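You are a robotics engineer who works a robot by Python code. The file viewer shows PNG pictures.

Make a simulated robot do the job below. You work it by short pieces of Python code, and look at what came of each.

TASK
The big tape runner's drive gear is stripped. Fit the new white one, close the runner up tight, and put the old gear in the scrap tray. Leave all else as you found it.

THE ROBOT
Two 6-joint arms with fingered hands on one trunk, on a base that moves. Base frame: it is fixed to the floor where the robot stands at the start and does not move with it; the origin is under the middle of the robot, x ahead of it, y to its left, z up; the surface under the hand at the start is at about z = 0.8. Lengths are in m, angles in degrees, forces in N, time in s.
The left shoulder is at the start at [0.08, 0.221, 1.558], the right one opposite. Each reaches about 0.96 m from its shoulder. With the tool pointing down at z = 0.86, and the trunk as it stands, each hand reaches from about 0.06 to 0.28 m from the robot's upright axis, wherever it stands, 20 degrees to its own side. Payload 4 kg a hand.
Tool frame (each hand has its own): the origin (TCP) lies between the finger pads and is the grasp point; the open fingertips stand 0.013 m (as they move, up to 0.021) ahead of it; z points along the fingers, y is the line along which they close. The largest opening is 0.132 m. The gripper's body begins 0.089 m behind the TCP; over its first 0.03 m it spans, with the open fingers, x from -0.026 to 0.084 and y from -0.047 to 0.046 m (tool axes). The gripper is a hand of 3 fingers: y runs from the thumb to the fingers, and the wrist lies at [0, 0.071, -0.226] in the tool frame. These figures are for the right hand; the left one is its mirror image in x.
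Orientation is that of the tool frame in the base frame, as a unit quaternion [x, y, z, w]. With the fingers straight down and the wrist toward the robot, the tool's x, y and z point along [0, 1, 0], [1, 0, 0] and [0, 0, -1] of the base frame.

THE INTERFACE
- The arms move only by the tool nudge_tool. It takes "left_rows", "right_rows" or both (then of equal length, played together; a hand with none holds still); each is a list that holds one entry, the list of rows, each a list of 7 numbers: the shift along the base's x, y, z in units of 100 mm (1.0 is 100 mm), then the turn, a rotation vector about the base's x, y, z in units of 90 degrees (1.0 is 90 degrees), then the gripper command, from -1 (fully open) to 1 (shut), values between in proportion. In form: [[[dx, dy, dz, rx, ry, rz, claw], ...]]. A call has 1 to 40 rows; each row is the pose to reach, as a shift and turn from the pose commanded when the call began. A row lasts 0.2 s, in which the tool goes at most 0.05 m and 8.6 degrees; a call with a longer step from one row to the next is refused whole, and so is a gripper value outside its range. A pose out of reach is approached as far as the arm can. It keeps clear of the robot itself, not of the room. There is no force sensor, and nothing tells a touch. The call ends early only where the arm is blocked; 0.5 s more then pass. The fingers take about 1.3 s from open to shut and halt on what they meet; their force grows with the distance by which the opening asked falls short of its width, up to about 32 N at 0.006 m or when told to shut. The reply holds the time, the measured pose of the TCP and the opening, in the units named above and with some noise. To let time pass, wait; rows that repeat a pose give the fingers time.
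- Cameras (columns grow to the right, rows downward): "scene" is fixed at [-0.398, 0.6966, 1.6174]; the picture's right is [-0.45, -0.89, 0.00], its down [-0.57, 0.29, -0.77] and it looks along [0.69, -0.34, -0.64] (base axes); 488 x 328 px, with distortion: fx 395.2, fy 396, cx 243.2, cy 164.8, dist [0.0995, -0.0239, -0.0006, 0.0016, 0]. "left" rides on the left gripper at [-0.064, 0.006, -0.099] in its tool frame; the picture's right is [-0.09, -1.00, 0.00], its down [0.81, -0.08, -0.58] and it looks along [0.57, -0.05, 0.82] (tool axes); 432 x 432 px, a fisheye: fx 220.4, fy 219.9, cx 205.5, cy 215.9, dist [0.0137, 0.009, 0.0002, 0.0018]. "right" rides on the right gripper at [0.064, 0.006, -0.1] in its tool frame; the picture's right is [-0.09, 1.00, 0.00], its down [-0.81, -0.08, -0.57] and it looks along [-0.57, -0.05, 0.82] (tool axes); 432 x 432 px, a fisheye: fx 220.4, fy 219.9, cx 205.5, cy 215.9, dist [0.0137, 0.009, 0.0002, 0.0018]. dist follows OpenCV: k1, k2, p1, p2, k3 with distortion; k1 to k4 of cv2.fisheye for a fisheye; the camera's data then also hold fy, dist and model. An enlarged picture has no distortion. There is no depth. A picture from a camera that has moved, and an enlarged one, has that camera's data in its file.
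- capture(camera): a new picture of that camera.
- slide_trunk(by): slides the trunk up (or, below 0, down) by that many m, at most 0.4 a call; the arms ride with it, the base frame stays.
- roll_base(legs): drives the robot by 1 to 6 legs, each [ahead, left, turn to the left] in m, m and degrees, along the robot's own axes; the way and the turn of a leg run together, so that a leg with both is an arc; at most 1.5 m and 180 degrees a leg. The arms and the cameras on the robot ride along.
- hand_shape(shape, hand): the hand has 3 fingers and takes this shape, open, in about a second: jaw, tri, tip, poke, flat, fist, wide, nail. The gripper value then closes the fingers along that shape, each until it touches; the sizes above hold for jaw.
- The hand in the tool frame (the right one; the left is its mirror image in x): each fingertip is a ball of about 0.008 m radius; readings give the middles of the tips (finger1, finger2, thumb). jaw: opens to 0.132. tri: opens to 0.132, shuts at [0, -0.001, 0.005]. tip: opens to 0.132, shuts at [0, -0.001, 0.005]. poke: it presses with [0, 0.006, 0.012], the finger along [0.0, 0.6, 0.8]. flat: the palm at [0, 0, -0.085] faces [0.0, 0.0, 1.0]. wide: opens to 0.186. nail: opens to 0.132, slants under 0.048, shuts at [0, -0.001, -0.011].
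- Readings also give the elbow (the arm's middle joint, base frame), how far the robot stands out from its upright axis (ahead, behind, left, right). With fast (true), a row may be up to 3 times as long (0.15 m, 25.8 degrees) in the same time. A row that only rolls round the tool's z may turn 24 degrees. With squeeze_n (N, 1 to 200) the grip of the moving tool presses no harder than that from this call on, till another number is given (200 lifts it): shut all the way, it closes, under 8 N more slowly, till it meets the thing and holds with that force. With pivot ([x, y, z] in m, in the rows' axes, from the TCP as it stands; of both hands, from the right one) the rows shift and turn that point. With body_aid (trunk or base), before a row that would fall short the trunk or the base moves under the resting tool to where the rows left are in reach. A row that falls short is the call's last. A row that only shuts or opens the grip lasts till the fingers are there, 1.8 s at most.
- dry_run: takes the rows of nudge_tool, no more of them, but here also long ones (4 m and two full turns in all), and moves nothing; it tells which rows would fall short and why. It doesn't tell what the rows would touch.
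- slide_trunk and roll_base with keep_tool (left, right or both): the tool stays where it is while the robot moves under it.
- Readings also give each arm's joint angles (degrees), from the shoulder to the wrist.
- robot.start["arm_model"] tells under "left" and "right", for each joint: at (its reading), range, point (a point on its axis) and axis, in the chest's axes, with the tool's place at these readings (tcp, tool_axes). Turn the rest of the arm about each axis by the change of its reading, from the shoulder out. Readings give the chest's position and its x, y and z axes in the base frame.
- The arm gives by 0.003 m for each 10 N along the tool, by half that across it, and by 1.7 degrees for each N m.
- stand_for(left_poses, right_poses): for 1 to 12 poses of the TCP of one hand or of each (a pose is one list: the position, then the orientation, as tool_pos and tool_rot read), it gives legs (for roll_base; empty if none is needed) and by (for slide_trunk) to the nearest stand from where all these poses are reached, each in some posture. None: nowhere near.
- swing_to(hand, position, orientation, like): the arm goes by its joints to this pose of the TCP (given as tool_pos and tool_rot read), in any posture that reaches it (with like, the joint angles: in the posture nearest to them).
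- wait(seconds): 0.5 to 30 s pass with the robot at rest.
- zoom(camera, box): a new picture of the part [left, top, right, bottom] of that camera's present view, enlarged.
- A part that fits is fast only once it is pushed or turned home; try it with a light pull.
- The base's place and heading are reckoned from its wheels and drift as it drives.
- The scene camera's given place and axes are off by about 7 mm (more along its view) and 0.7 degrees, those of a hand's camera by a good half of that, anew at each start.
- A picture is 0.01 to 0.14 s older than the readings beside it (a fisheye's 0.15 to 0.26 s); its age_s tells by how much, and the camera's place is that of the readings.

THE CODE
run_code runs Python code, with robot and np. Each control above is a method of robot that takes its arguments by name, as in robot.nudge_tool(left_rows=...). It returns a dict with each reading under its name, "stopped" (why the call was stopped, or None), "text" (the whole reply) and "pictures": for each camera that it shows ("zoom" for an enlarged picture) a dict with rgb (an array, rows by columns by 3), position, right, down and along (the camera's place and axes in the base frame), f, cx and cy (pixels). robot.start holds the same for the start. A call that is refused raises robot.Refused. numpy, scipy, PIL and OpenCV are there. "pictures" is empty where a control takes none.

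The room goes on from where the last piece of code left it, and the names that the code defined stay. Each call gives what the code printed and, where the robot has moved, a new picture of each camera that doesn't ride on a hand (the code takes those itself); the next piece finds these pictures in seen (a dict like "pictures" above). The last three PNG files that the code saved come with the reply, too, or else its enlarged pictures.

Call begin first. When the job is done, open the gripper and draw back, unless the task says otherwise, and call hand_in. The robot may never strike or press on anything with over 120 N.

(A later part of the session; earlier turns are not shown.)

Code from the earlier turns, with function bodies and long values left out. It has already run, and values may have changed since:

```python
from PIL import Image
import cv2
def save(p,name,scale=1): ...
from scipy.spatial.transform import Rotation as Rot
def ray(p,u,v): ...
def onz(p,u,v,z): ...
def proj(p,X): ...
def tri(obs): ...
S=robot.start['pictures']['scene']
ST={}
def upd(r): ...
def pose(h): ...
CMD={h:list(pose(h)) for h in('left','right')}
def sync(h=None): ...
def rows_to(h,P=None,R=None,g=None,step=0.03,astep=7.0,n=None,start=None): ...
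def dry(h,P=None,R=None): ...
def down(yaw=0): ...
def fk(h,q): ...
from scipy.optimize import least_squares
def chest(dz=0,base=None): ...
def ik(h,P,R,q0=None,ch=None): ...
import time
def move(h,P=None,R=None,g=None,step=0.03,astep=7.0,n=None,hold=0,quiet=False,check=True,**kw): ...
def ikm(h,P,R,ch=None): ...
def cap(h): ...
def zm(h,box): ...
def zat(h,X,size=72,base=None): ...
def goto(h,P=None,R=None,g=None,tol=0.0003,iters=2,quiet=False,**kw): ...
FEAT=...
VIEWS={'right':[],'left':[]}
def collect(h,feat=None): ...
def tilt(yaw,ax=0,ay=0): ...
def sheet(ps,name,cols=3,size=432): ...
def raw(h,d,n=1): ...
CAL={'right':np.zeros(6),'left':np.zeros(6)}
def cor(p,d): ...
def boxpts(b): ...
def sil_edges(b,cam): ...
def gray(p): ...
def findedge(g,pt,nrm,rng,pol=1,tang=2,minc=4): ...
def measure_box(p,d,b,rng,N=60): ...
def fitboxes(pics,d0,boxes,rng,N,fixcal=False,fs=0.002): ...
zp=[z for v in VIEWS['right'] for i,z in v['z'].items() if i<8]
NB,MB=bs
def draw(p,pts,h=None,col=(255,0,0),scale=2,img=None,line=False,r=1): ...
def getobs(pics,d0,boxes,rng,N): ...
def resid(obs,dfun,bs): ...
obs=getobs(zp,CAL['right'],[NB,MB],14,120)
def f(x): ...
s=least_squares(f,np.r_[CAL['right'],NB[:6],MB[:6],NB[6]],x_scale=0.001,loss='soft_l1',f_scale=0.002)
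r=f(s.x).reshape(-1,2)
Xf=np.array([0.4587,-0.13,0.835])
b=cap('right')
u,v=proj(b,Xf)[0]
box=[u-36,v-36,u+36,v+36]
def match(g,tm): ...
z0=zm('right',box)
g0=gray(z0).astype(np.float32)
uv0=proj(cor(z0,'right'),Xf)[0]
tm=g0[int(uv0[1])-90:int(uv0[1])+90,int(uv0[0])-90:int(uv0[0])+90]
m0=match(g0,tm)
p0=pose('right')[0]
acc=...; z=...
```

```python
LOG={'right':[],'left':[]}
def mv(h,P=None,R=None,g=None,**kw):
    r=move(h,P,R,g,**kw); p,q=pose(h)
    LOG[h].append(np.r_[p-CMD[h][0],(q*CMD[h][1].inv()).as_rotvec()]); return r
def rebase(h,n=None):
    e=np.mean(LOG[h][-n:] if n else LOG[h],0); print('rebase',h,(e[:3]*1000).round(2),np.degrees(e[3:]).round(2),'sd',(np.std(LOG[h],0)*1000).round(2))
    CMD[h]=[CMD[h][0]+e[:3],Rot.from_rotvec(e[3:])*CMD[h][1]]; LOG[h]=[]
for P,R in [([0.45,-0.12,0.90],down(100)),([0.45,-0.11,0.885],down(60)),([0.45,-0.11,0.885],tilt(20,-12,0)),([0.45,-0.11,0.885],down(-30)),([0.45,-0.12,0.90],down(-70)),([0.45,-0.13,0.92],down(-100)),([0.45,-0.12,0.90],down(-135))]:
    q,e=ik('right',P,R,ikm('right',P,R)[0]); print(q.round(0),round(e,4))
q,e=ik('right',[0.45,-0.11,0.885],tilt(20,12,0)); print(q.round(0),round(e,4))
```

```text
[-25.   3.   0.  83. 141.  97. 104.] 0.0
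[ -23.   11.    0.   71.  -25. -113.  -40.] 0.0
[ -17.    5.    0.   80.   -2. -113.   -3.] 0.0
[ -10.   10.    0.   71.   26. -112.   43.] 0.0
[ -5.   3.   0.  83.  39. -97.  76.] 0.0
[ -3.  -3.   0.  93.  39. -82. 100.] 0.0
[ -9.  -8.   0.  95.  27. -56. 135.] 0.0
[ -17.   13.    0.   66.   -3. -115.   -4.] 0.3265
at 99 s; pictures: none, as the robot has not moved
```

```python
for P,R in [([0.45,-0.12,0.90],down(100)),([0.45,-0.11,0.885],down(60)),([0.45,-0.11,0.885],tilt(20,-12,0)),([0.45,-0.11,0.885],tilt(-30,-4,0)),([0.45,-0.12,0.90],down(-70)),([0.45,-0.13,0.92],down(-100)),([0.45,-0.12,0.90],down(-135))]:
    mv('right',P,R); collect('right')
sheet([d['base'] for d in VIEWS['right'][6:]],'a.png',4,324)
```

```text
right at [ 0.4514 -0.1208  0.9019] err mm [ 1.4 -0.8  1.9] rot err [ 0.01 -0.11 -0.36] w 0.1321 t 100.2
right at [ 0.4508 -0.1098  0.8852] err mm [0.8 0.2 0.2] rot err [-0.22  0.06 -0.27] w 0.1321 t 102.5
right at [ 0.4493 -0.113   0.8863] err mm [-0.7 -3.   1.3] rot err [-0.23  0.18 -0.21] w 0.1321 t 104.8
right at [ 0.4503 -0.1119  0.8844] err mm [ 0.3 -1.9 -0.6] rot err [ 0.09  0.36 -0.36] w 0.1321 t 107.4
right at [ 0.4493 -0.1201  0.9006] err mm [-0.7 -0.1  0.6] rot err [ 0.07  0.25 -0.3 ] w 0.1321 t 109.7
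right at [ 0.4505 -0.1307  0.9204] err mm [ 0.5 -0.7  0.4] rot err [ 0.    0.   -0.33] w 0.1321 t 111.8
right at [ 0.4499 -0.1186  0.9001] err mm [-0.1  1.4  0.1] rot err [ 0.3   0.12 -0.28] w 0.1321 t 113.9
at 114 s; pictures: scene, a.png
```

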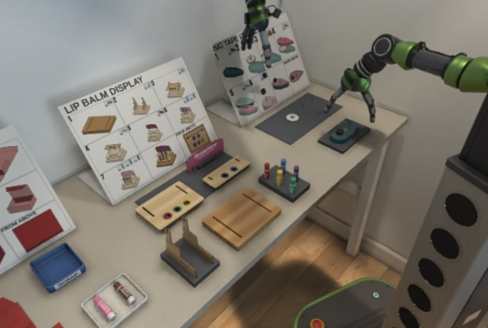

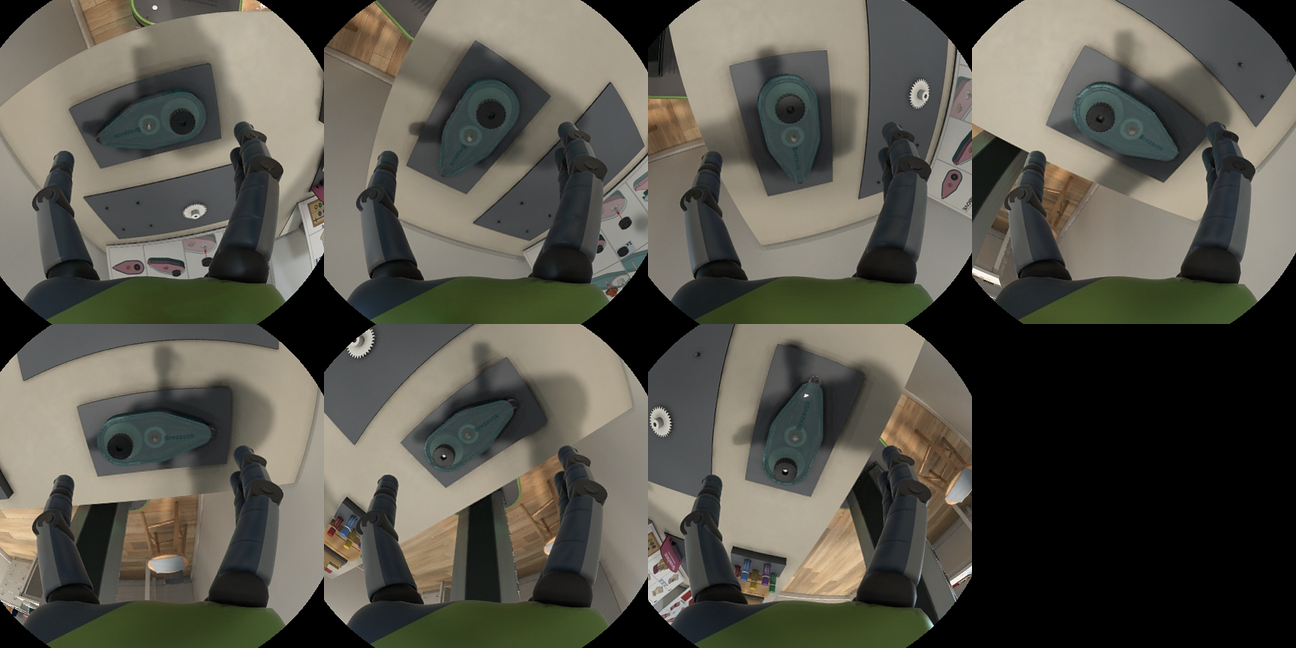

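```python
rebase('right')
CAL['right']=s.x[:6]; NB=np.r_[s.x[6:12],s.x[18]]; MB=np.r_[s.x[12:18],s.x[18]]
def wcor(p,e):
    """world-frame correction of a camera: shift e[:3], turn e[3:]"""
    q=dict(p); Rm=Rot.from_rotvec(e[3:]).as_matrix()
    q['position']=p['position']+e[:3]
    for k in('right','down','along'): q[k]=Rm@p[k]
    return q
def bundle(hands,rng=14,N=120):
    global NB,MB
    vs=[(h,v) for h in hands for v in VIEWS[h]]; obs=[]
    for k,(h,v) in enumerate(vs):
        v.setdefault('e',np.zeros(6))
        ps=[]
        for i,z in v['z'].items():
            if i<8:
                gray(z); q=wcor(cor(z,h),v['e']); q['src']=z; q['view']=k; q['hand']=h; ps.append(q)
        obs+=getobs(ps,np.zeros(6),[NB,MB],rng,N)
    nh=len(hands)
    def un(x): return {h:x[13+6*i:19+6*i] for i,h in enumerate(hands)},[np.r_[x[0:6],x[12]],np.r_[x[6:12],x[12]]],x[13+6*nh:].reshape(-1,6)
    def f(x):
        c,bs,E=un(x); cache={}
        def df(p):
            k=p['view']
            if k not in cache: cache[k]=wcor(cor(p['src'],c[p['hand']]),E[k])
            return cache[k]
        r=resid(obs,df,bs).ravel()/0.0003
        return np.r_[r,(E/np.array([.0005]*3+[.001]*3)).ravel()]
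    x0=np.r_[NB[:6],MB[:6],NB[6],np.concatenate([CAL[h] for h in hands]),np.concatenate([v['e'] for h,v in vs])]
    s=least_squares(f,x0,x_scale=0.001,loss='soft_l1',f_scale=2.0,max_nfev=25)
    c,bs,E=un(s.x); NB,MB=bs
    for h in hands: CAL[h]=c[h]
    for (h,v),e in zip(vs,E): v['e']=e
    r=f(s.x)[:2*len(obs)]*0.3
    J=s.jac; sd=np.sqrt(np.diag(np.linalg.pinv(J.T@J)))
    print('obs',len(obs),'median mrad',np.median(np.abs(r)).round(3),'p90',np.percentile(np.abs(r),90).round(3),'\nCAL',c,'\nsd',(sd[13:13+6*nh]*1000).round(2),'\nNB',NB,'\nMB',MB,'\nview sd',(E.std(0)*1000).round(2))
t0=time.time();bundle(['right'],16);bundle(['right'],6);print(time.time()-t0)
```

```text
rebase right [ 0.21 -0.7   0.56] [ 0.    0.12 -0.3 ] sd [0.72 1.33 0.76 2.99 2.57 0.86]
obs 165 median mrad 0.126 p90 0.511 
CAL {'right': array([ 0.0031, -0.0003, -0.0021, -0.0036, -0.0031,  0.0123])} 
sd [0.25 0.87 1.5  0.4  1.64 2.04] 
NB [ 0.4588 -0.1264  0.3575  0.0999  0.1795  0.8113  0.7998] 
MB [ 0.6363 -0.0602  0.3573  0.1636  0.3288  0.8029  0.7998] 
view sd [0.43 0.52 0.56 1.93 1.47 0.79]
obs 180 median mrad 0.139 p90 0.736 
CAL {'right': array([ 0.0031, -0.0001, -0.0026, -0.0036, -0.0031,  0.0121])} 
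sd [0.26 0.89 1.52 0.39 1.61 1.98] 
NB [ 0.4587 -0.1266  0.3575  0.1001  0.18    0.8113  0.7998] 
MB [ 0.6365 -0.0603  0.3573  0.1637  0.3293  0.8032  0.7998] 
view sd [0.5  0.57 0.55 1.64 1.97 1.49]
29.416175603866577
at 114 s; pictures: none, as the robot has not moved
```

```python
TH=NB[2]; U=np.array([np.cos(TH),np.sin(TH),0]); V=np.array([-np.sin(TH),np.cos(TH),0]); Z=np.array([0,0,1.]); O=np.array([NB[0],NB[1],0]); TY=np.degrees(TH)
def W(u,v,z): return O+u*U+v*V+z*Z
def T(X): X=np.array(X)-O; return np.stack([X@U,X@V,X@Z],-1)
for n,(u,v) in dict(standA=(258,181),standB=(293,201),standC=(310,187),standD=(275,167),edge1=(408,119),edge2=(180,328)).items(): print(n,T(onz(S,u,v,0.8)))
mv('right',[0.38,-0.30,0.93],down(-120))
sync('left')
dry('left',[0.66,0.11,1.05],down(-60))
dry('left',[0.66,0.11,1.04],down(-100))
dry('left',[0.6725,0.11,1.04],down(-30))
```

```text
standA [0.0705 0.3755 0.8   ]
standB [-0.0612  0.3713  0.8   ]
standC [-0.0623  0.2886  0.8   ]
standD [0.0748 0.2878 0.8   ]
edge1 [-0.1075 -0.2571  0.8   ]
edge2 [-0.1158  0.8415  0.8   ]
right at [ 0.3809 -0.3005  0.9306] err mm [ 0.9 -0.5  0.6] rot err [ 0.11 -0.03 -0.02] w 0.1321 t 116.6
left hand would fall short: row 5, 6, 7, 8 (row 5: joint 3 at its end (1 is at the shoulder); short by 0.003 m and 8.0 degrees; no clear posture reaches the last pose from here; it does with the base 0.318 m ahead and -0.318 to the left; it does with the tool turned by [7.0, -13.0, 0.0] degrees about the base axes; with body_aid the robot looks for a place from which the rows are in reach)
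left fingertips at the last pose, as now bent (base frame): [[0.684, 0.041, 1.047], [0.705, 0.053, 1.047], [0.62, 0.176, 1.048]]
left hand would fall short: row 6, 7, 8, 9, 10, 11, 12, 13 (row 6: joint 3 at its end (1 is at the shoulder); short by 0.003 m and 8.0 degrees; another posture of the arm reaches the last pose; with body_aid the robot looks for a place from which the rows are in reach)
left fingertips at the last pose, as now bent (base frame): [[0.633, 0.041, 1.037], [0.656, 0.036, 1.037], [0.67, 0.185, 1.038]]
left hand would fall short: row 1, 2, 3, 4 (row 1: joint 5 at its end (1 is at the shoulder); short by 0.004 m and 4.0 degrees; no clear posture reaches the last pose from here; it does with the base 0.424 m ahead and -0.424 to the left; it does with the tool turned by [8.0, -29.0, 0.0] degrees about the base axes; with body_aid the robot looks for a place from which the rows are in reach)
left fingertips at the last pose, as now bent (base frame): [[0.728, 0.064, 1.037], [0.74, 0.085, 1.037], [0.605, 0.149, 1.038]]
at 117 s; pictures: scene
```

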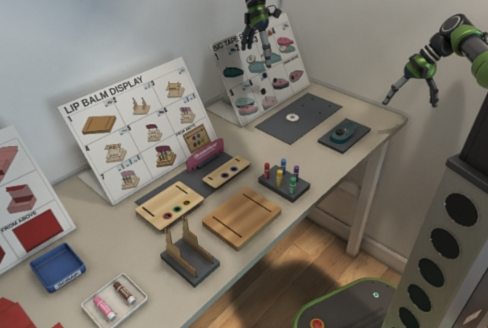

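```python
def jpath(h,q1,n=8):
    q0=np.array(ST[h+'_joint angles']);c,A=chest()
    for s in np.linspace(0,1,n+1):
        p,Rm,pts=fk(h,q0+(q1-q0)*s); P=c+A@p; Rw=A@Rm
        print(round(s,2),'tcp',T(P),'fing',T(P+Rw@[0,0.082,0.01]),'thumb',T(P+Rw@[0,-0.082,0.01]),'wrist',T(c+A@pts[5]))
Pt=[0.50,0.05,1.0];Rt=down(-125)
q1,e=ik('left',Pt,Rt,[-20,10,0,80,40,-80,100]);print(q1,e);jpath('left',q1)
print('board base',T(onz(S,243,127,0.8)),T(onz(S,310,85,0.8)))
```

```text
[-30.8967   9.8473   0.      91.1644 139.9087  95.8678  79.746 ] 3.543838406184948e-12
0.0 tcp [0.2787 0.1469 1.0688] fing [0.3556 0.1183 1.0589] thumb [0.2019 0.1756 1.0586] wrist [0.3444 0.1223 1.2945]
0.12 tcp [0.3272 0.0266 1.0503] fing [0.407  0.0219 1.071 ] thumb [0.254  0.0245 1.0121] wrist [0.318  0.1023 1.2741]
0.25 tcp [ 0.3702 -0.0555  1.0873] fing [ 0.4405 -0.0212  1.1141] thumb [ 0.3123 -0.0994  1.0481] wrist [0.2867 0.0871 1.2563]
0.38 tcp [ 0.401  -0.0754  1.1407] fing [ 0.4491 -0.0085  1.146 ] thumb [ 0.3692 -0.1504  1.1271] wrist [0.2512 0.0771 1.2416]
0.5 tcp [ 0.4114 -0.04    1.17  ] fing [0.4272 0.0354 1.1402] thumb [ 0.4138 -0.1194  1.1926] wrist [0.2125 0.0725 1.2304]
0.62 tcp [0.392  0.0229 1.1549] fing [0.3711 0.0787 1.0976] thumb [ 0.4301 -0.0331  1.2021] wrist [0.1714 0.0737 1.2229]
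0.75 tcp [0.3338 0.0831 1.102 ] fing [0.2814 0.102  1.041 ] thumb [0.3999 0.0659 1.1485] wrist [0.1287 0.0806 1.2195]
0.88 tcp [0.234  0.1246 1.0392] fing [0.1646 0.1057 0.9985] thumb [0.3109 0.1448 1.0614] wrist [0.0854 0.0931 1.2203]
1.0 tcp [0.1005 0.151  1.    ] fing [0.0329 0.1045 0.99  ] thumb [0.168  0.1974 0.99  ] wrist [0.0422 0.111  1.2255]
board base [0.305  0.1917 0.8   ] [ 0.3103 -0.2304  0.8   ]
at 117 s; pictures: none, as the robot has not moved
```

```python
q1,e=ik('left',Pt,Rt,[-30,10,0,90,-40,-95,-100]);print(q1,e);jpath('left',q1)
Pt2=[0.50,0.05,1.0];Rt2=down(-160)
q2,e=ik('left',Pt2,Rt2,[-30,10,0,90,-40,-95,-100]);print(q2,e);jpath('left',q2)
```

```text
[ -30.901     9.837     0.       91.2064  -40.0977  -95.8895 -100.2768] 1.0292974713453287e-09
0.0 tcp [0.2787 0.1469 1.0688] fing [0.3556 0.1183 1.0589] thumb [0.2019 0.1756 1.0586] wrist [0.3444 0.1223 1.2945]
0.12 tcp [0.2744 0.1193 1.0424] fing [0.3416 0.0713 1.0415] thumb [0.2084 0.1652 1.0234] wrist [0.318  0.1023 1.274 ]
0.25 tcp [0.2609 0.0972 1.0216] fing [0.3127 0.0332 1.0282] thumb [0.2108 0.1574 0.9954] wrist [0.2867 0.0871 1.2563]
0.38 tcp [0.2397 0.0827 1.0056] fing [0.2714 0.0073 1.0173] thumb [0.2094 0.1531 0.9746] wrist [0.2513 0.0771 1.2416]
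0.5 tcp [0.2129 0.0773 0.994 ] fing [ 0.2218 -0.0038  1.0074] thumb [0.2047 0.1527 0.9615] wrist [0.2125 0.0726 1.2303]
0.62 tcp [0.1831 0.0817 0.9869] fing [0.1686 0.0012 0.9985] thumb [0.1975 0.1569 0.956 ] wrist [0.1714 0.0737 1.2228]
0.75 tcp [0.153  0.096  0.9848] fing [0.1168 0.022  0.9913] thumb [0.1886 0.1658 0.9588] wrist [0.1287 0.0806 1.2194]
0.88 tcp [0.1249 0.1195 0.9887] fing [0.0706 0.0573 0.9876] thumb [0.1785 0.1794 0.9699] wrist [0.0853 0.0931 1.2202]
1.0 tcp [0.1005 0.151  1.    ] fing [0.0329 0.1045 0.99  ] thumb [0.168  0.1974 0.99  ] wrist [0.0422 0.111  1.2255]
[ -28.6819    3.8527    0.       98.6325  -29.8607  -75.6584 -130.8166] 5.767031365700897e-10
0.0 tcp [0.2787 0.1469 1.0688] fing [0.3556 0.1183 1.0589] thumb [0.2019 0.1756 1.0586] wrist [0.3444 0.1223 1.2945]
0.12 tcp [0.2772 0.1077 1.038 ] fing [0.3421 0.0567 1.0415] thumb [0.2135 0.155  1.0149] wrist [0.318  0.1061 1.2708]
0.25 tcp [0.2624 0.0767 1.016 ] fing [0.3068 0.0088 1.032 ] thumb [0.2194 0.138  0.9811] wrist [0.2859 0.0952 1.2504]
0.38 tcp [0.2367 0.0574 1.0002] fing [ 0.2538 -0.0195  1.0252] thumb [0.2197 0.1258 0.9572] wrist [0.2492 0.0899 1.234 ]
0.5 tcp [0.204  0.0518 0.9888] fing [ 0.191  -0.0248  1.017 ] thumb [0.2157 0.1194 0.9428] wrist [0.2088 0.0905 1.2219]
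0.62 tcp [0.1697 0.0604 0.9813] fing [ 0.128  -0.0064  1.0063] thumb [0.2086 0.1191 0.9383] wrist [0.1656 0.0972 1.2148]
0.75 tcp [0.1388 0.0818 0.9788] fing [0.0742 0.0329 0.9948] thumb [0.2001 0.1248 0.944 ] wrist [0.1207 0.1097 1.2128]
0.88 tcp [0.1151 0.1132 0.9838] fing [0.0366 0.0878 0.9872] thumb [0.1913 0.1355 0.9609] wrist [0.0751 0.128  1.2163]
1.0 tcp [0.1005 0.151  1.    ] fing [0.0185 0.1517 0.99  ] thumb [0.1825 0.1503 0.99  ] wrist [0.0298 0.1516 1.2255]
at 117 s; pictures: none, as the robot has not moved
```

```python
r=upd(robot.swing_to(hand='left',position=Pt,orientation=list(map(float,Rt.as_quat())),like=list(map(float,q1)))); print(r['text'])
CMD['left']=[np.array(Pt),Rt]; LOG['left']=[]
LP=[([0.46,-0.10,0.91],down(-160)),([0.46,-0.11,0.89],down(-190)),([0.45,-0.09,0.92],tilt(-160,0,20)),([0.46,-0.12,0.90],down(-120)),([0.41,-0.10,0.90],tilt(-110,0,25)),([0.45,-0.11,0.90],down(-80)),([0.45,-0.11,0.895],tilt(-40,-5,0)),([0.45,-0.11,0.90],down(20)),([0.45,-0.11,0.90],down(70)),([0.45,-0.11,0.91],down(105))]
q=q1
for P,R in LP:
    q,e=ik('left',P,R,q); print(q.round(0),round(e,4))
```

```text
clock: 120.1
left_tool_pos: [0.4996, 0.0506, 1.0007]
left_tool_rot: [0.954, -0.301, 0.001, -0.001]
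left_grip_width: 0.1322
left_shape: jaw
left_fingertips: [[-0.0125, 0.0739, 0.0052], [0.0118, 0.0738, 0.005], [-0.0001, -0.0751, 0.0037]]
left_joint angles: [-31.2, 9.2, 0.0, 92.7, -40.4, -96.6, -100.3]
left_elbow: [0.1662, 0.1696, 1.1914]
right_tool_pos: [0.3809, -0.3007, 0.9302]
right_tool_rot: [0.966, -0.259, 0.0, -0.002]
right_grip_width: 0.1321
right_shape: jaw
right_fingertips: [[0.0123, 0.0733, 0.0049], [-0.012, 0.0741, 0.0051], [0.0003, -0.0747, 0.0044]]
right_joint angles: [28.2, -12.5, 0.0, 104.3, 40.2, -90.1, 92.5]
right_elbow: [0.0424, -0.1999, 1.1819]
trunk travel left (down, up): [-0.811, 0.029]
robot x, y, heading: [0.0016, 0.0001, -0.0]
stands out: [0.557, 0.29, 0.318, 0.429]
chest position: [0.0028, -0.0002, 1.5567]
chest axes: [[1.0, 0.0, -0.0016], [0.0, 1.0, 0.0006], [0.0016, -0.0006, 1.0]]
[ -48.   15.    0.   70.  -39.  -72. -104.] 0.0
[ -46.   12.    0.   71.  -28.  -52. -133.] 0.0
[-43.   1.   0.  87. -33. -57. -99.] 0.0
[-49.  28.   0.  49. -37. -91. -67.] 0.0
[-58.   7.   0.  75. -45. -93. -40.] 0.0
[ -46.   34.    0.   37.  -22. -105.  -33.] 0.0
[ -42.   32.    0.   41.    1. -108.    1.] 0.0
[ -35.   29.    0.   47.   32. -100.   54.] 0.0
[-34.  17.   0.  66.  40. -75.  96.] 0.0
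[-37.  10.   0.  76.  29. -57. 132.] 0.0
at 120 s; pictures: scene
```

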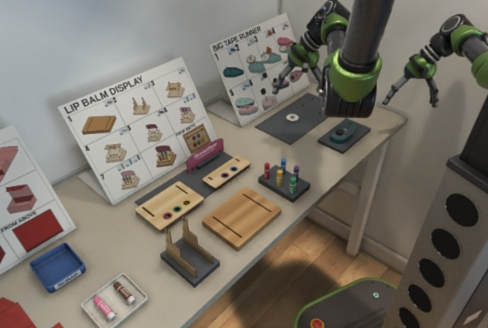

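```python
mv('right',[0.29,-0.30,0.93],down(-120))
mv('left',[0.47,-0.05,0.95],down(-150))
FEAT=[np.r_[q,NB[5]] for q in boxpts(NB)]+[np.r_[q,MB[5]] for q in boxpts(MB)]+FEAT[8:]
for P,R in LP:
    mv('left',P,R); collect('left')
sheet([d['base'] for d in VIEWS['left']],'a.png',4,324)
```

```text
right at [ 0.2918 -0.2988  0.9312] err mm [1.8 1.2 1.2] rot err [ 0.22 -0.06 -0.02] w 0.1321 t 121.4
left at [ 0.4667 -0.0492  0.9521] err mm [-3.3  0.8  2.1] rot err [ 0.2  -0.11 -0.  ] w 0.1322 t 122.8
left at [ 0.4571 -0.0997  0.9098] err mm [-2.9  0.3 -0.2] rot err [0.23 0.12 0.04] w 0.1322 t 123.9
left at [ 0.4598 -0.1102  0.8909] err mm [-0.2 -0.2  0.9] rot err [ 0.16 -0.01  0.27] w 0.1322 t 125.9
left at [ 0.4488 -0.0896  0.9203] err mm [-1.2  0.4  0.3] rot err [-0.32 -0.15  0.11] w 0.1322 t 128.1
left at [ 0.461  -0.1193  0.8997] err mm [ 1.   0.7 -0.3] rot err [ 0.22 -0.06  0.09] w 0.1322 t 130.6
left at [ 0.4085 -0.0959  0.9008] err mm [-1.5  4.1  0.8] rot err [ 0.1   0.1  -0.05] w 0.1322 t 132.5
left at [ 0.4513 -0.1095  0.8989] err mm [ 1.3  0.5 -1.1] rot err [-0.01  0.11  0.1 ] w 0.1322 t 134.8
left at [ 0.4496 -0.1095  0.8944] err mm [-0.4  0.5 -0.6] rot err [ 0.09 -0.04 -0.15] w 0.1322 t 137.0
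left at [ 0.4489 -0.1092  0.8997] err mm [-1.1  0.8 -0.3] rot err [0.16 0.03 0.04] w 0.1322 t 140.0
left at [ 0.4498 -0.109   0.901 ] err mm [-0.2  1.   1. ] rot err [-0.09  0.13 -0.04] w 0.1322 t 142.7
left at [ 0.4491 -0.11    0.9096] err mm [-0.9  0.  -0.4] rot err [-0.23 -0.03 -0.18] w 0.1322 t 144.8
at 145 s; pictures: scene, a.png
```

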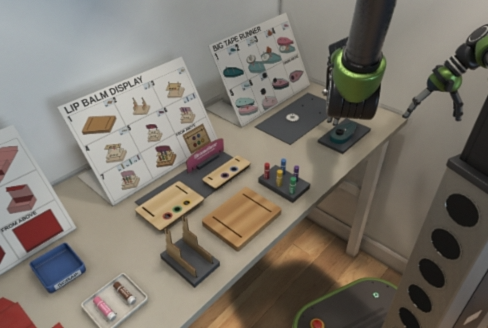

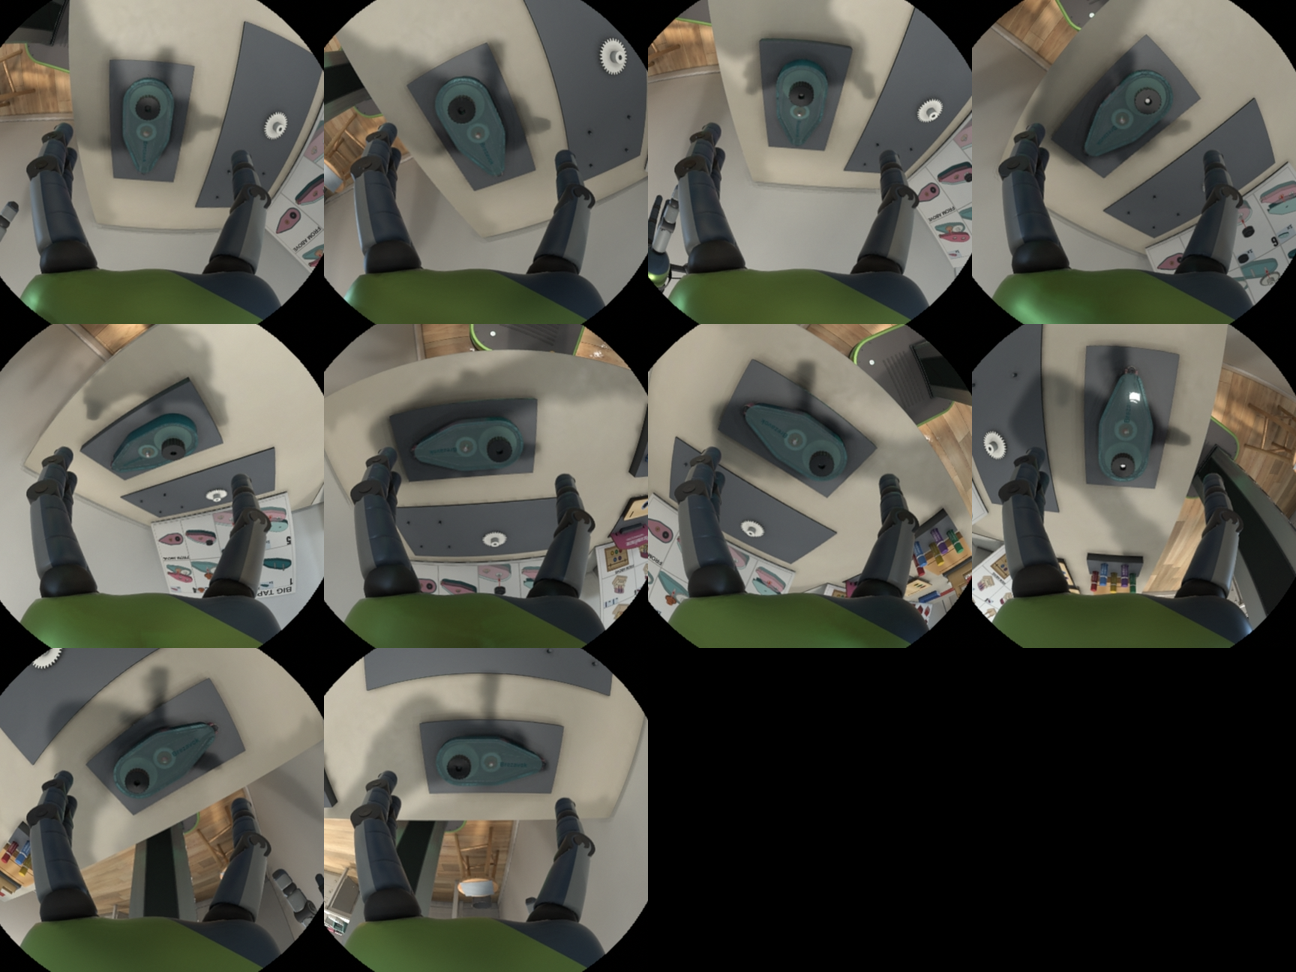

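```python
for v,(P,R) in zip(VIEWS['left'],LP): print(((v['pose'][0]-P)*1000).round(1))
t0=time.time()
d=np.zeros(6);bs=[NB,MB]
for rng in (10,5,3):
    d,bs=fitboxes([v['base'] for v in VIEWS['left']],d,bs,rng,25,fs=0.005); print(d,bs)
CAL['left']=d
bundle(['left','right'],14);print(time.time()-t0)
```

```text
[-2.7  0.  -0.2]
[-0.2 -0.1  0.8]
[-1.3  0.5 -0.2]
[ 1.1  0.7 -0.2]
[-0.7  1.7 -0.3]
[ 1.   0.2 -0.7]
[-0.8  1.2  0.4]
[-1.   1.1 -0.2]
[-0.7  0.2 -0.4]
[-1.   0.  -0.5]
n 1621 median abs mrad 1.8445717703690898
[-0.0001  0.0022 -0.0082 -0.0034 -0.0015 -0.0068] [array([ 0.4593, -0.126 ,  0.3628,  0.102 ,  0.1833,  0.8109,  0.8004]), array([ 0.6382, -0.0577,  0.3618,  0.1658,  0.3331,  0.8034,  0.8004])]
n 1610 median abs mrad 1.8369790385695
[-0.0002  0.002  -0.0083 -0.0043 -0.001  -0.0074] [array([ 0.4593, -0.126 ,  0.364 ,  0.1021,  0.1833,  0.811 ,  0.8003]), array([ 0.638 , -0.0578,  0.3624,  0.1651,  0.3332,  0.8035,  0.8003])]
n 1609 median abs mrad 1.85223901840521
[-0.0002  0.0019 -0.0081 -0.0045 -0.0008 -0.0074] [array([ 0.4593, -0.126 ,  0.3642,  0.1019,  0.1831,  0.8109,  0.8003]), array([ 0.6379, -0.0577,  0.3628,  0.1652,  0.333 ,  0.8033,  0.8003])]
obs 293 median mrad 0.166 p90 0.637 
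CAL {'left': array([-0.0002,  0.0004, -0.0047, -0.0045, -0.0037, -0.0041]), 'right': array([ 0.003 , -0.0002, -0.0021, -0.0033, -0.0016,  0.0102])} 
sd [0.27 0.66 1.32 0.48 1.29 1.54 0.22 0.65 1.28 0.38 1.24 1.54] 
NB [ 0.459  -0.1262  0.3602  0.1     0.1796  0.8112  0.7995] 
MB [ 0.6365 -0.0594  0.3601  0.1636  0.329   0.8028  0.7995] 
view sd [0.55 0.67 0.61 1.58 1.65 0.81]
77.02672672271729
at 145 s; pictures: none, as the robot has not moved
```

```python
TH=NB[2]; U=np.array([np.cos(TH),np.sin(TH),0]); V=np.array([-np.sin(TH),np.cos(TH),0]); O=np.array([NB[0],NB[1],0]); TY=np.degrees(TH)
def viewer(h,X,phi,dist,z,tl=45):
    P=np.array([X[0]-dist*np.cos(np.radians(phi)),X[1]-dist*np.sin(np.radians(phi)),z])
    return P,(tilt(phi-90,0,tl) if h=='left' else tilt(phi+90,0,-tl))
KN=np.array([0.4446,-0.0887,0.84])
for phi in (-60,-45,-30,-15,0,20):
    P,R=viewer('left',KN,phi,0.13,0.85); q,e=ik('left',P,R,[-50,10,0,80,-45,-80,-40]); c,A=chest(); pts=fk('left',q)[2]
    print(phi,T(P),q.round(0),round(e,3),'wrist',c+A@pts[5],'elbow',c+A@pts[3])
```

```text
-60 [-0.0214  0.1684  0.85  ] [-30. -22.   0.  85. -64. -18. -49.] 0.0 wrist [0.2386 0.1267 1.0094] elbow [-0.0129  0.2716  1.1943]
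-45 [-0.0539  0.1586  0.85  ] [-54. -21.   0.  85. -68. -51. -24.] 0.0 wrist [0.1899 0.0661 1.0094] elbow [0.0172 0.3001 1.1935]
-30 [-0.0827  0.1407  0.85  ] [-70. -14.   0.  80. -59. -77. -12.] 0.0 wrist [ 0.1585 -0.0051  1.0094] elbow [0.0566 0.2731 1.1845]
-15 [-0.1059  0.1159  0.85  ] [-77.  -4.   0.  70. -51. -94.  -1.] 0.0 wrist [ 0.1466 -0.082   1.0094] elbow [0.0785 0.2087 1.1806]
0 [-0.1219  0.086   0.85  ] [ -78.    9.    0.   55.  -43. -103.   11.] 0.0 wrist [ 0.1551 -0.1594  1.0094] elbow [0.0955 0.1256 1.193 ]
20 [-0.1303  0.0416  0.85  ] [-75.  36.   0.  12. -29. -96.  31.] 0.056 wrist [ 0.1961 -0.2428  1.018 ] elbow [ 0.1382 -0.0218  1.2754]
at 145 s; pictures: none, as the robot has not moved
```

```python
mv('left',[0.45,-0.11,0.90],down(20),quiet=True)
mv('left',[0.45,-0.11,0.895],tilt(-40,-5,0),quiet=True)
mv('left',[0.45,-0.11,0.90],down(-80),quiet=True)
mv('left',[0.42,-0.07,0.92],tilt(-120,0,15),quiet=True)
P,R=viewer('left',KN,-35,0.12,0.85)
mv('left',P+[0,0,0.05],R); mv('left',P,R)
upd(robot.wait(seconds=0.6))
b=cap('left');save(b,'a.png',2)
save(zat('left',W(0,0.0,0.825),130,b),'b.png',2)
zs=zat('left',KN,60,b);save(zs,'c.png',2)
```

```text
left at [ 0.3445 -0.0193  0.9019] err mm [-1.8  0.6  1.9] rot err [-0.25 -0.09 -0.36] w 0.1322 t 156.2
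left at [ 0.3463 -0.0194  0.8493] err mm [-0.   0.5 -0.7] rot err [-0.25  0.07 -0.25] w 0.1322 t 157.9
at 158 s; pictures: scene, a.png, b.png, c.png
```

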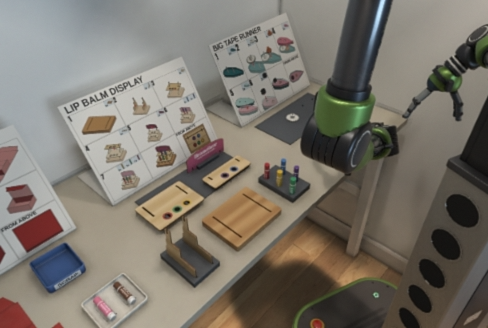

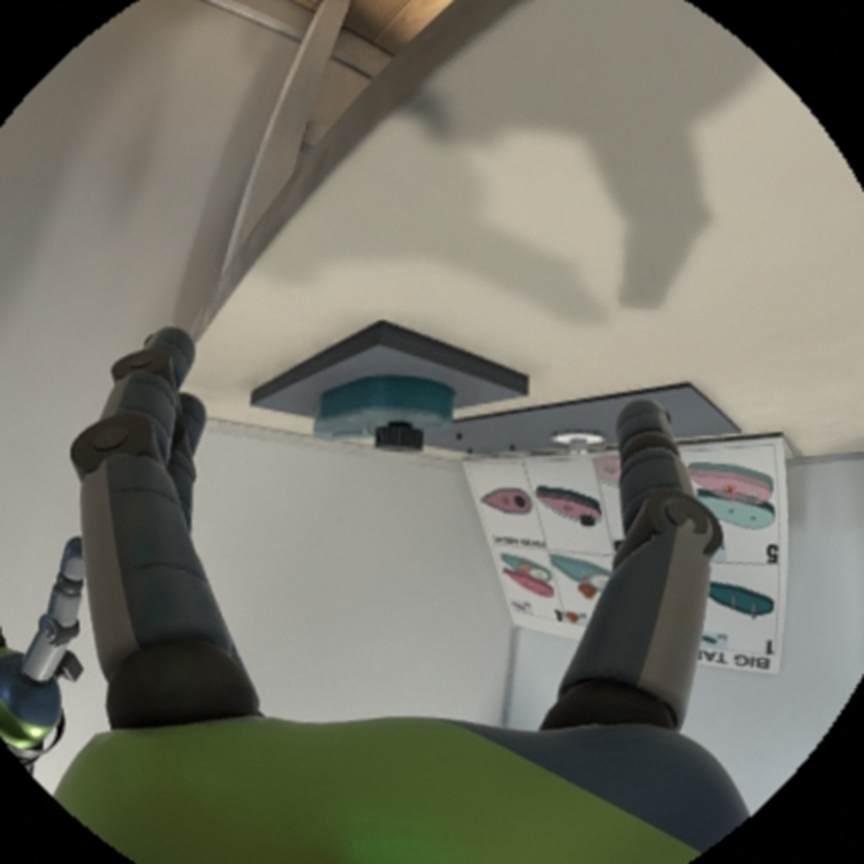

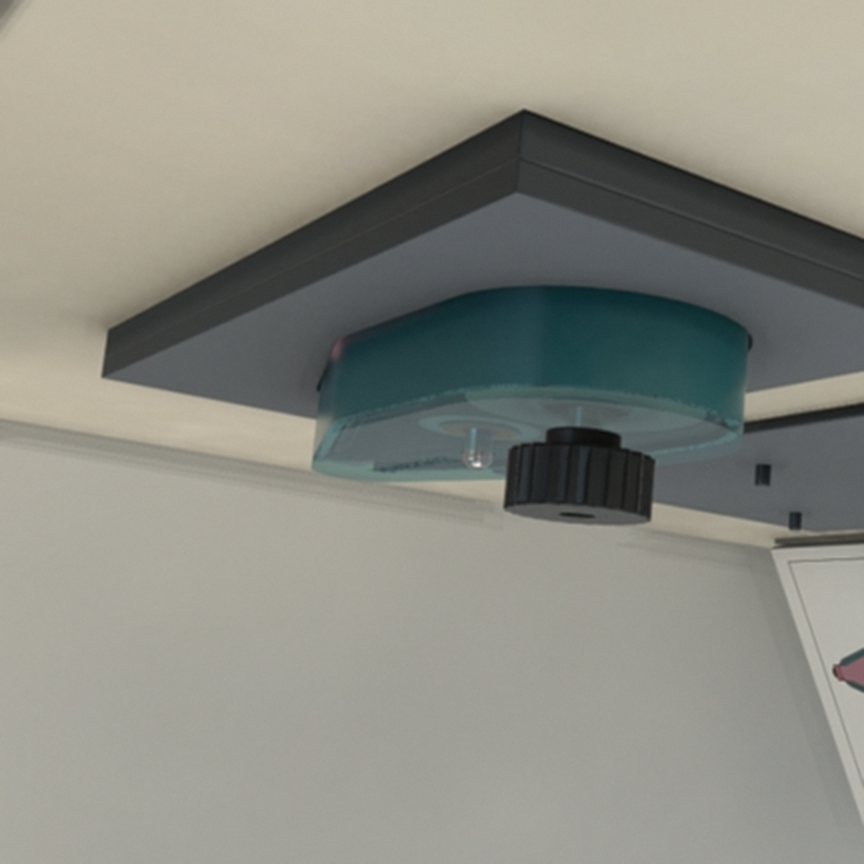

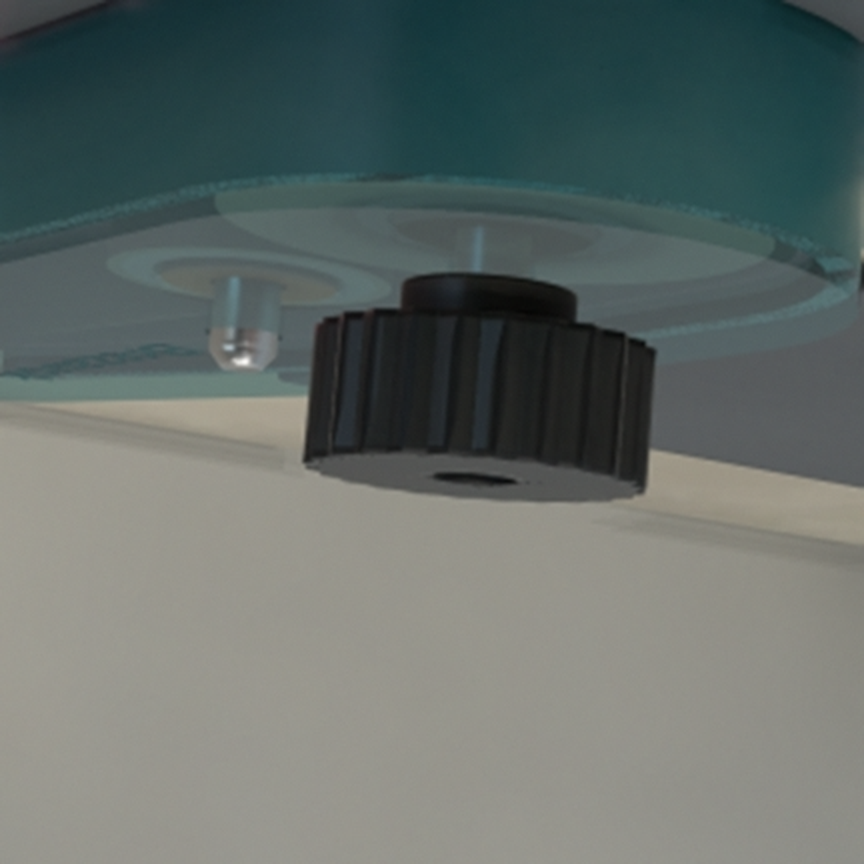

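```python
def vp(h,k,i):
    v=VIEWS[h][k]; z=v['z'][i]; gray(z); return wcor(cor(z,h),v['e'])
def allv(i): return [vp(h,k,i) for h in VIEWS for k,v in enumerate(VIEWS[h]) if i in v['z']]
def circ(c,r,n=72,a0=0,a1=360):
    a=np.radians(np.linspace(a0,a1,n)); return np.array(c)+r*np.stack([np.cos(a),np.sin(a),0*a],1)
def circ_obs(p,c,r,rng,pol=0,n=60,sel=None,minc=2):
    g=gray(p); X=circ(c,r,n+1)[:-1]; Xo=circ(c,r*1.02,n+1)[:-1]; Xt=circ(c,r,n+1,1,361)[:-1]
    uv,uo,ut=proj(p,X),proj(p,Xo),proj(p,Xt); out=[]
    view=np.array(c)[:2]-p['position'][:2]; view/=np.linalg.norm(view)
    for k in range(n):
        dd=(X[k]-c)[:2]@view/r
        if sel=='far' and dd<0.1: continue
        if sel=='near' and dd>-0.1: continue
        t=ut[k]-uv[k];t/=np.linalg.norm(t);nn=np.array([-t[1],t[0]])
        if nn@(uo[k]-uv[k])<0: nn=-nn
        e=findedge(g,uv[k],nn,rng,pol,1,minc)
        if e is not None: out.append(ray(p,*e)[1])
    return np.array(out)
def fit_circle(ps,c,r,rngs=(8,4),pol=0,free='xyzr',sel=None,n=60,verbose=True,minc=2):
    x=np.r_[c,r].astype(float); fi=['xyzr'.index(k) for k in free]
    for rng in rngs:
        ob=[(p['position'],circ_obs(p,x[:3],x[3],rng,pol,n,sel,minc)) for p in ps]; ob=[o for o in ob if len(o[1])]
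        def f(y):
            xx=x.copy();xx[fi]=y
            return np.concatenate([np.linalg.norm(o[:2]+w[:,:2]*((xx[2]-o[2])/w[:,2:])-xx[:2],axis=1)-xx[3] for o,w in ob])
        s=least_squares(f,x[fi],loss='cauchy',f_scale=0.00012,x_scale=0.001); x[fi]=s.x
    res=np.abs(f(s.x))
    if verbose: print('circle',x[:3],'uv',(T(x[:3])*1000).round(2),'r',(x[3]*1000).round(2),'n',len(res),'med',(np.median(res)*1000).round(3))
    return x[:3],x[3]
# hand-picked points in the first six right views (sheet coordinates)
pb=[(246,237),(657-432,257),(1051-864,270),(190,711-432),(676-432,671-432),(1107-864,635-432)]
PB,e=tri([(vp('right',k,10),*pb[k]) for k in range(6)]);print('postB tip',PB,T(PB),np.array(e)*1000)
kh=[(183,243),(613-432,238),(1047-864,235),(171,688-432),(611-432,685-432),(1037-864,675-432)]
KT,e=tri([(vp('right',k,9),*kh[k]) for k in range(6)]);print('knob top',KT,T(KT),np.array(e)*1000)
cB,rB=fit_circle(allv(10),PB-[0,0,0.009],0.0112,pol=-1)
cA,rA=fit_circle(allv(9),KT-[0,0,0.019],0.0218,pol=-1)
ims=[]
for p in allv(9)[:9]:
    im=draw(p,circ(KT,0.013),scale=1,line=True); im=draw(p,circ(cA,rA),img=im,scale=1,line=True,col=(255,255,0)); ims.append(im)
sheet(ims,'a.png')
sheet(allv(8)[:12],'b.png',4,324)
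```

```text
postB tip [ 0.4579 -0.1228  0.8322] [0.0002 0.0035 0.8322] [0.2394 0.1215 0.2517 0.0504 0.3284 0.0542]
knob top [ 0.4447 -0.0888  0.8448] [-0.0002  0.04    0.8448] [0.078  0.1584 0.0661 0.1899 0.2796 0.1786]
circle [ 0.4577 -0.1231  0.8231] uv [ -0.17   3.38 823.13] r 11.96 n 892 med 0.17
circle [ 0.4449 -0.0889  0.825 ] uv [ -0.04  39.89 825.04] r 22.1 n 1112 med 0.057
at 158 s; pictures: a.png, b.png
```

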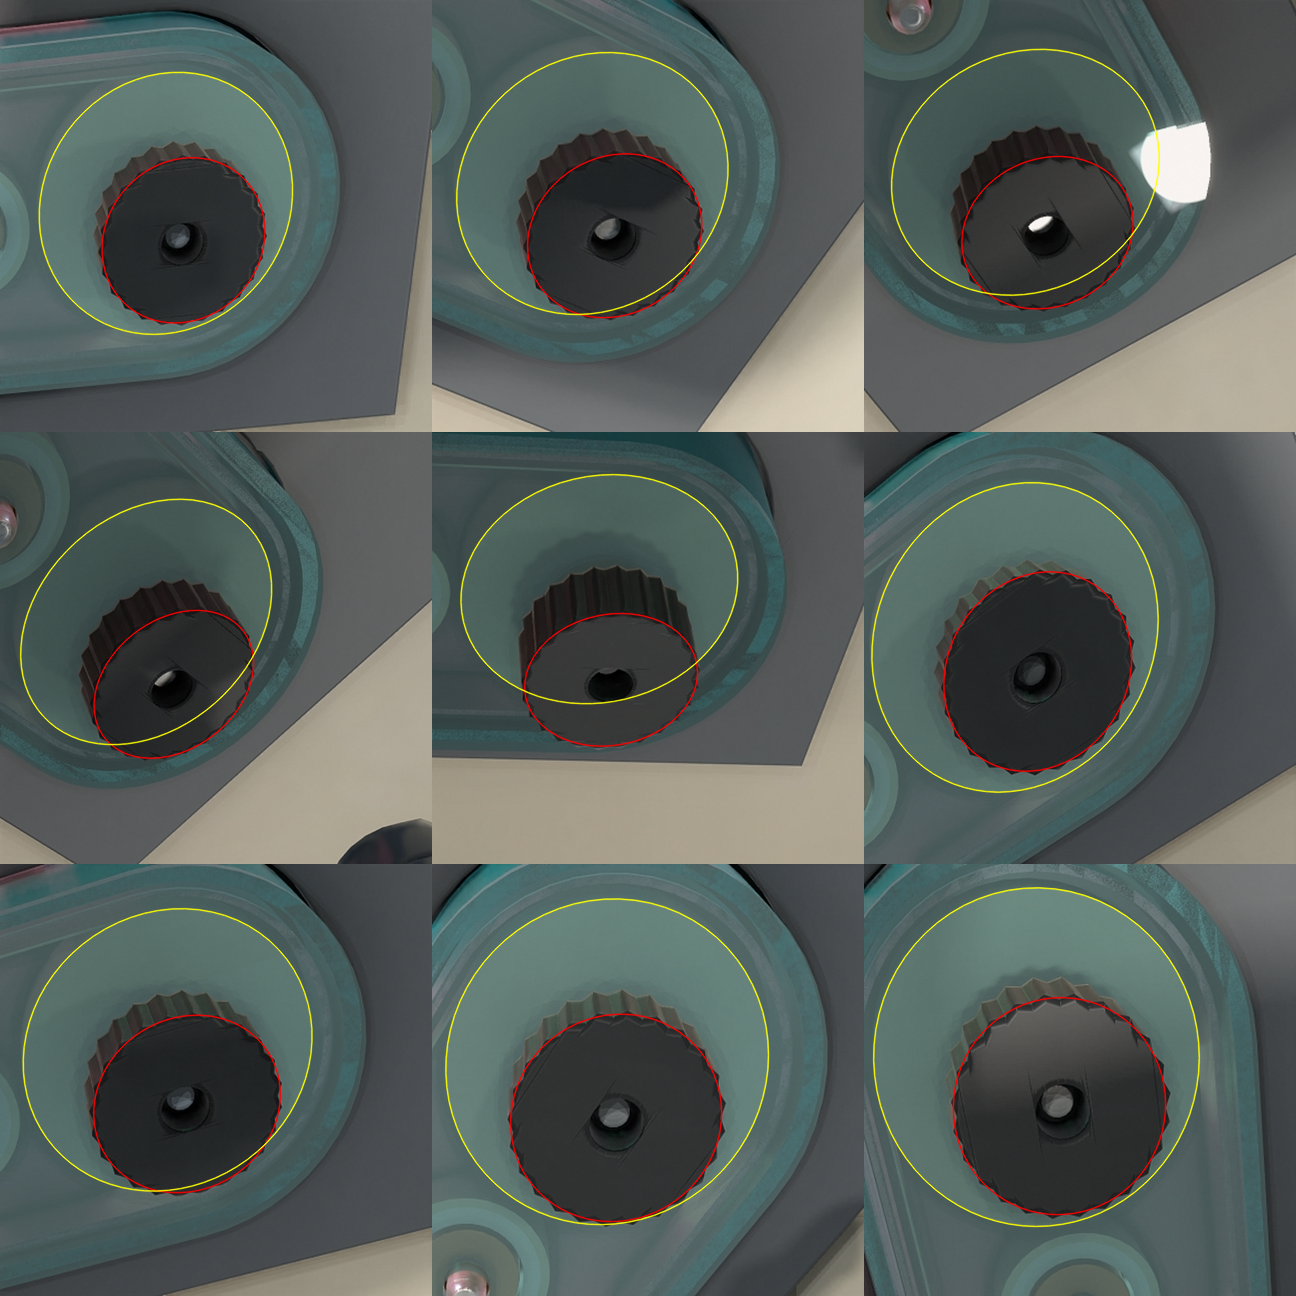

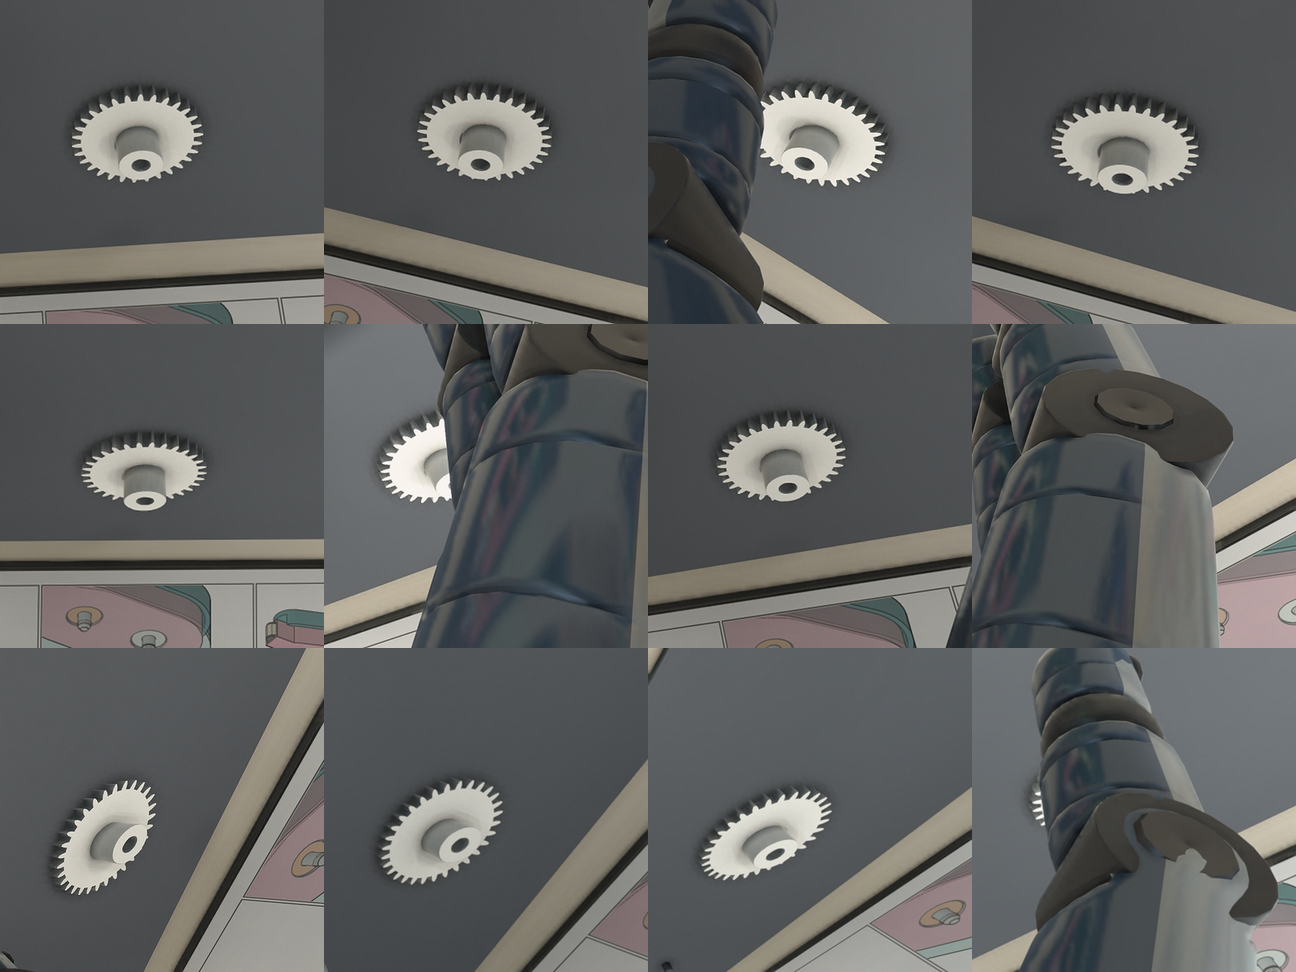

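```python
def localize(h,boxes=(0,1),rng=(16,5),size=72,verbose=True):
    b=cap(h); zs=[]
    pts=[np.r_[q,NB[5]] for q in boxpts(NB)]+([np.r_[q,MB[5]] for q in boxpts(MB)] if 1 in boxes else [])
    for X in pts:
        u,v=proj(cor(b,h),X)[0]
        if np.hypot(u-205.5,v-216)<230 and 15<u<417 and 10<v<345:
            z=zat(h,X,size,b); gray(z); zs.append(z)
    e=np.zeros(6)
    for rg in rng:
        ps=[]
        for z in zs: q=wcor(cor(z,h),e); q['src']=z; ps.append(q)
        obs=getobs(ps,np.zeros(6),[NB,MB] if 1 in boxes else [NB],rg,120)
        if not obs: print('no edges'); return e
        c0=cor(zs[0],h)
        def f(x):
            q=wcor(c0,x); return np.r_[resid(obs,lambda p:q,[NB,MB]).ravel()/0.0003,x/np.array([.0007]*3+[.0018]*3)]
        s=least_squares(f,e,x_scale=0.001,loss='cauchy',f_scale=2.0); e=s.x
    if verbose: print('loc',h,'edges',len(obs),'e',(e*1000).round(2),'med mrad',(np.median(np.abs(f(e)[:-6]))*0.3).round(2))
    EE[h]=e
    return e
EE={'left':np.zeros(6),'right':np.zeros(6)}
CAMT={'left':(np.array([-0.064,0.006,-0.099]),),'right':(np.array([0.064,0.006,-0.1]),)}
def look(h,X,size=72):
    z=zat(h,X,size); gray(z); return wcor(cor(z,h),EE[h])
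def up(im): return np.ascontiguousarray(np.asarray(im['rgb'] if isinstance(im,dict) else im)[::-1,::-1])
def put(im,name):
    Image.fromarray(np.asarray(im).astype(np.uint8)).save(name)
def gfor(w): return float(np.clip(1-2*w/0.132,-1,1))
PA=W(0,0.040,0); PBx=W(0,0.0035,0)
localize('left')
p=look('left',PA+[0,0,0.835],60)
im=draw(p,circ(PA+[0,0,0.8448],0.0133),line=True)
for z,r in((0.8340,0.0133),(0.8300,0.0065)): im=draw(p,circ(PA+[0,0,z],r),img=im,line=True)
im=draw(p,circ(PA+[0,0,0.830],0.033),img=im,line=True,col=(255,255,0))
put(up(im),'a.png')
mv('right',[0.42,-0.14,0.92],down(-125),quiet=True)
mv('right',PA+[0,0,0.875],down(-125))
for w in (0.1,0.07,0.06,0.04,0.02,0.0,0.04):
    mv('right',g=gfor(w),quiet=True,check=False); print(w,ST['right_grip_width'],ST['right_fingertips'])
upd(robot.wait(seconds=0.5))
put(up(cv2.resize(look('left',PA+[0,0,0.87],130)['rgb'],None,fx=2,fy=2,interpolation=cv2.INTER_CUBIC)),'b.png')
save(cap('right'),'c.png',2)
```

```text
loc left edges 22 e [-0.7  -2.63 -0.28  3.58 -1.65  1.03] med mrad 0.08
right at [ 0.4444 -0.0878  0.8748] err mm [-0.5  0.9 -0.2] rot err [0.  0.  0.2] w 0.1321 t 161.5
0.1 0.0992 [[0.0115, 0.0571, 0.006], [-0.0124, 0.0564, 0.0057], [0.0002, -0.0575, 0.0043]]
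0.07 0.0692 [[0.0116, 0.0429, 0.0046], [-0.0118, 0.043, 0.0055], [-0.0005, -0.0428, 0.0028]]
0.06 0.059 [[0.0123, 0.0377, 0.0047], [-0.0116, 0.0372, 0.0052], [-0.0004, -0.039, 0.0045]]
0.04 0.0395 [[0.0116, 0.0277, 0.0047], [-0.0119, 0.0282, 0.0046], [-0.0001, -0.0294, 0.0045]]
0.02 0.0189 [[0.0129, 0.0133, 0.0046], [-0.0117, 0.0141, 0.0038], [0.0002, -0.0139, 0.0036]]
0.0 0.0 [[0.0118, 0.0007, 0.0037], [-0.012, 0.0013, 0.0039], [0.0, -0.0019, 0.0013]]
0.04 0.0392 [[0.0123, 0.0284, 0.0049], [-0.0113, 0.028, 0.0052], [0.0002, -0.0288, 0.0039]]
at 171 s; pictures: scene, a.png, b.png, c.png
```

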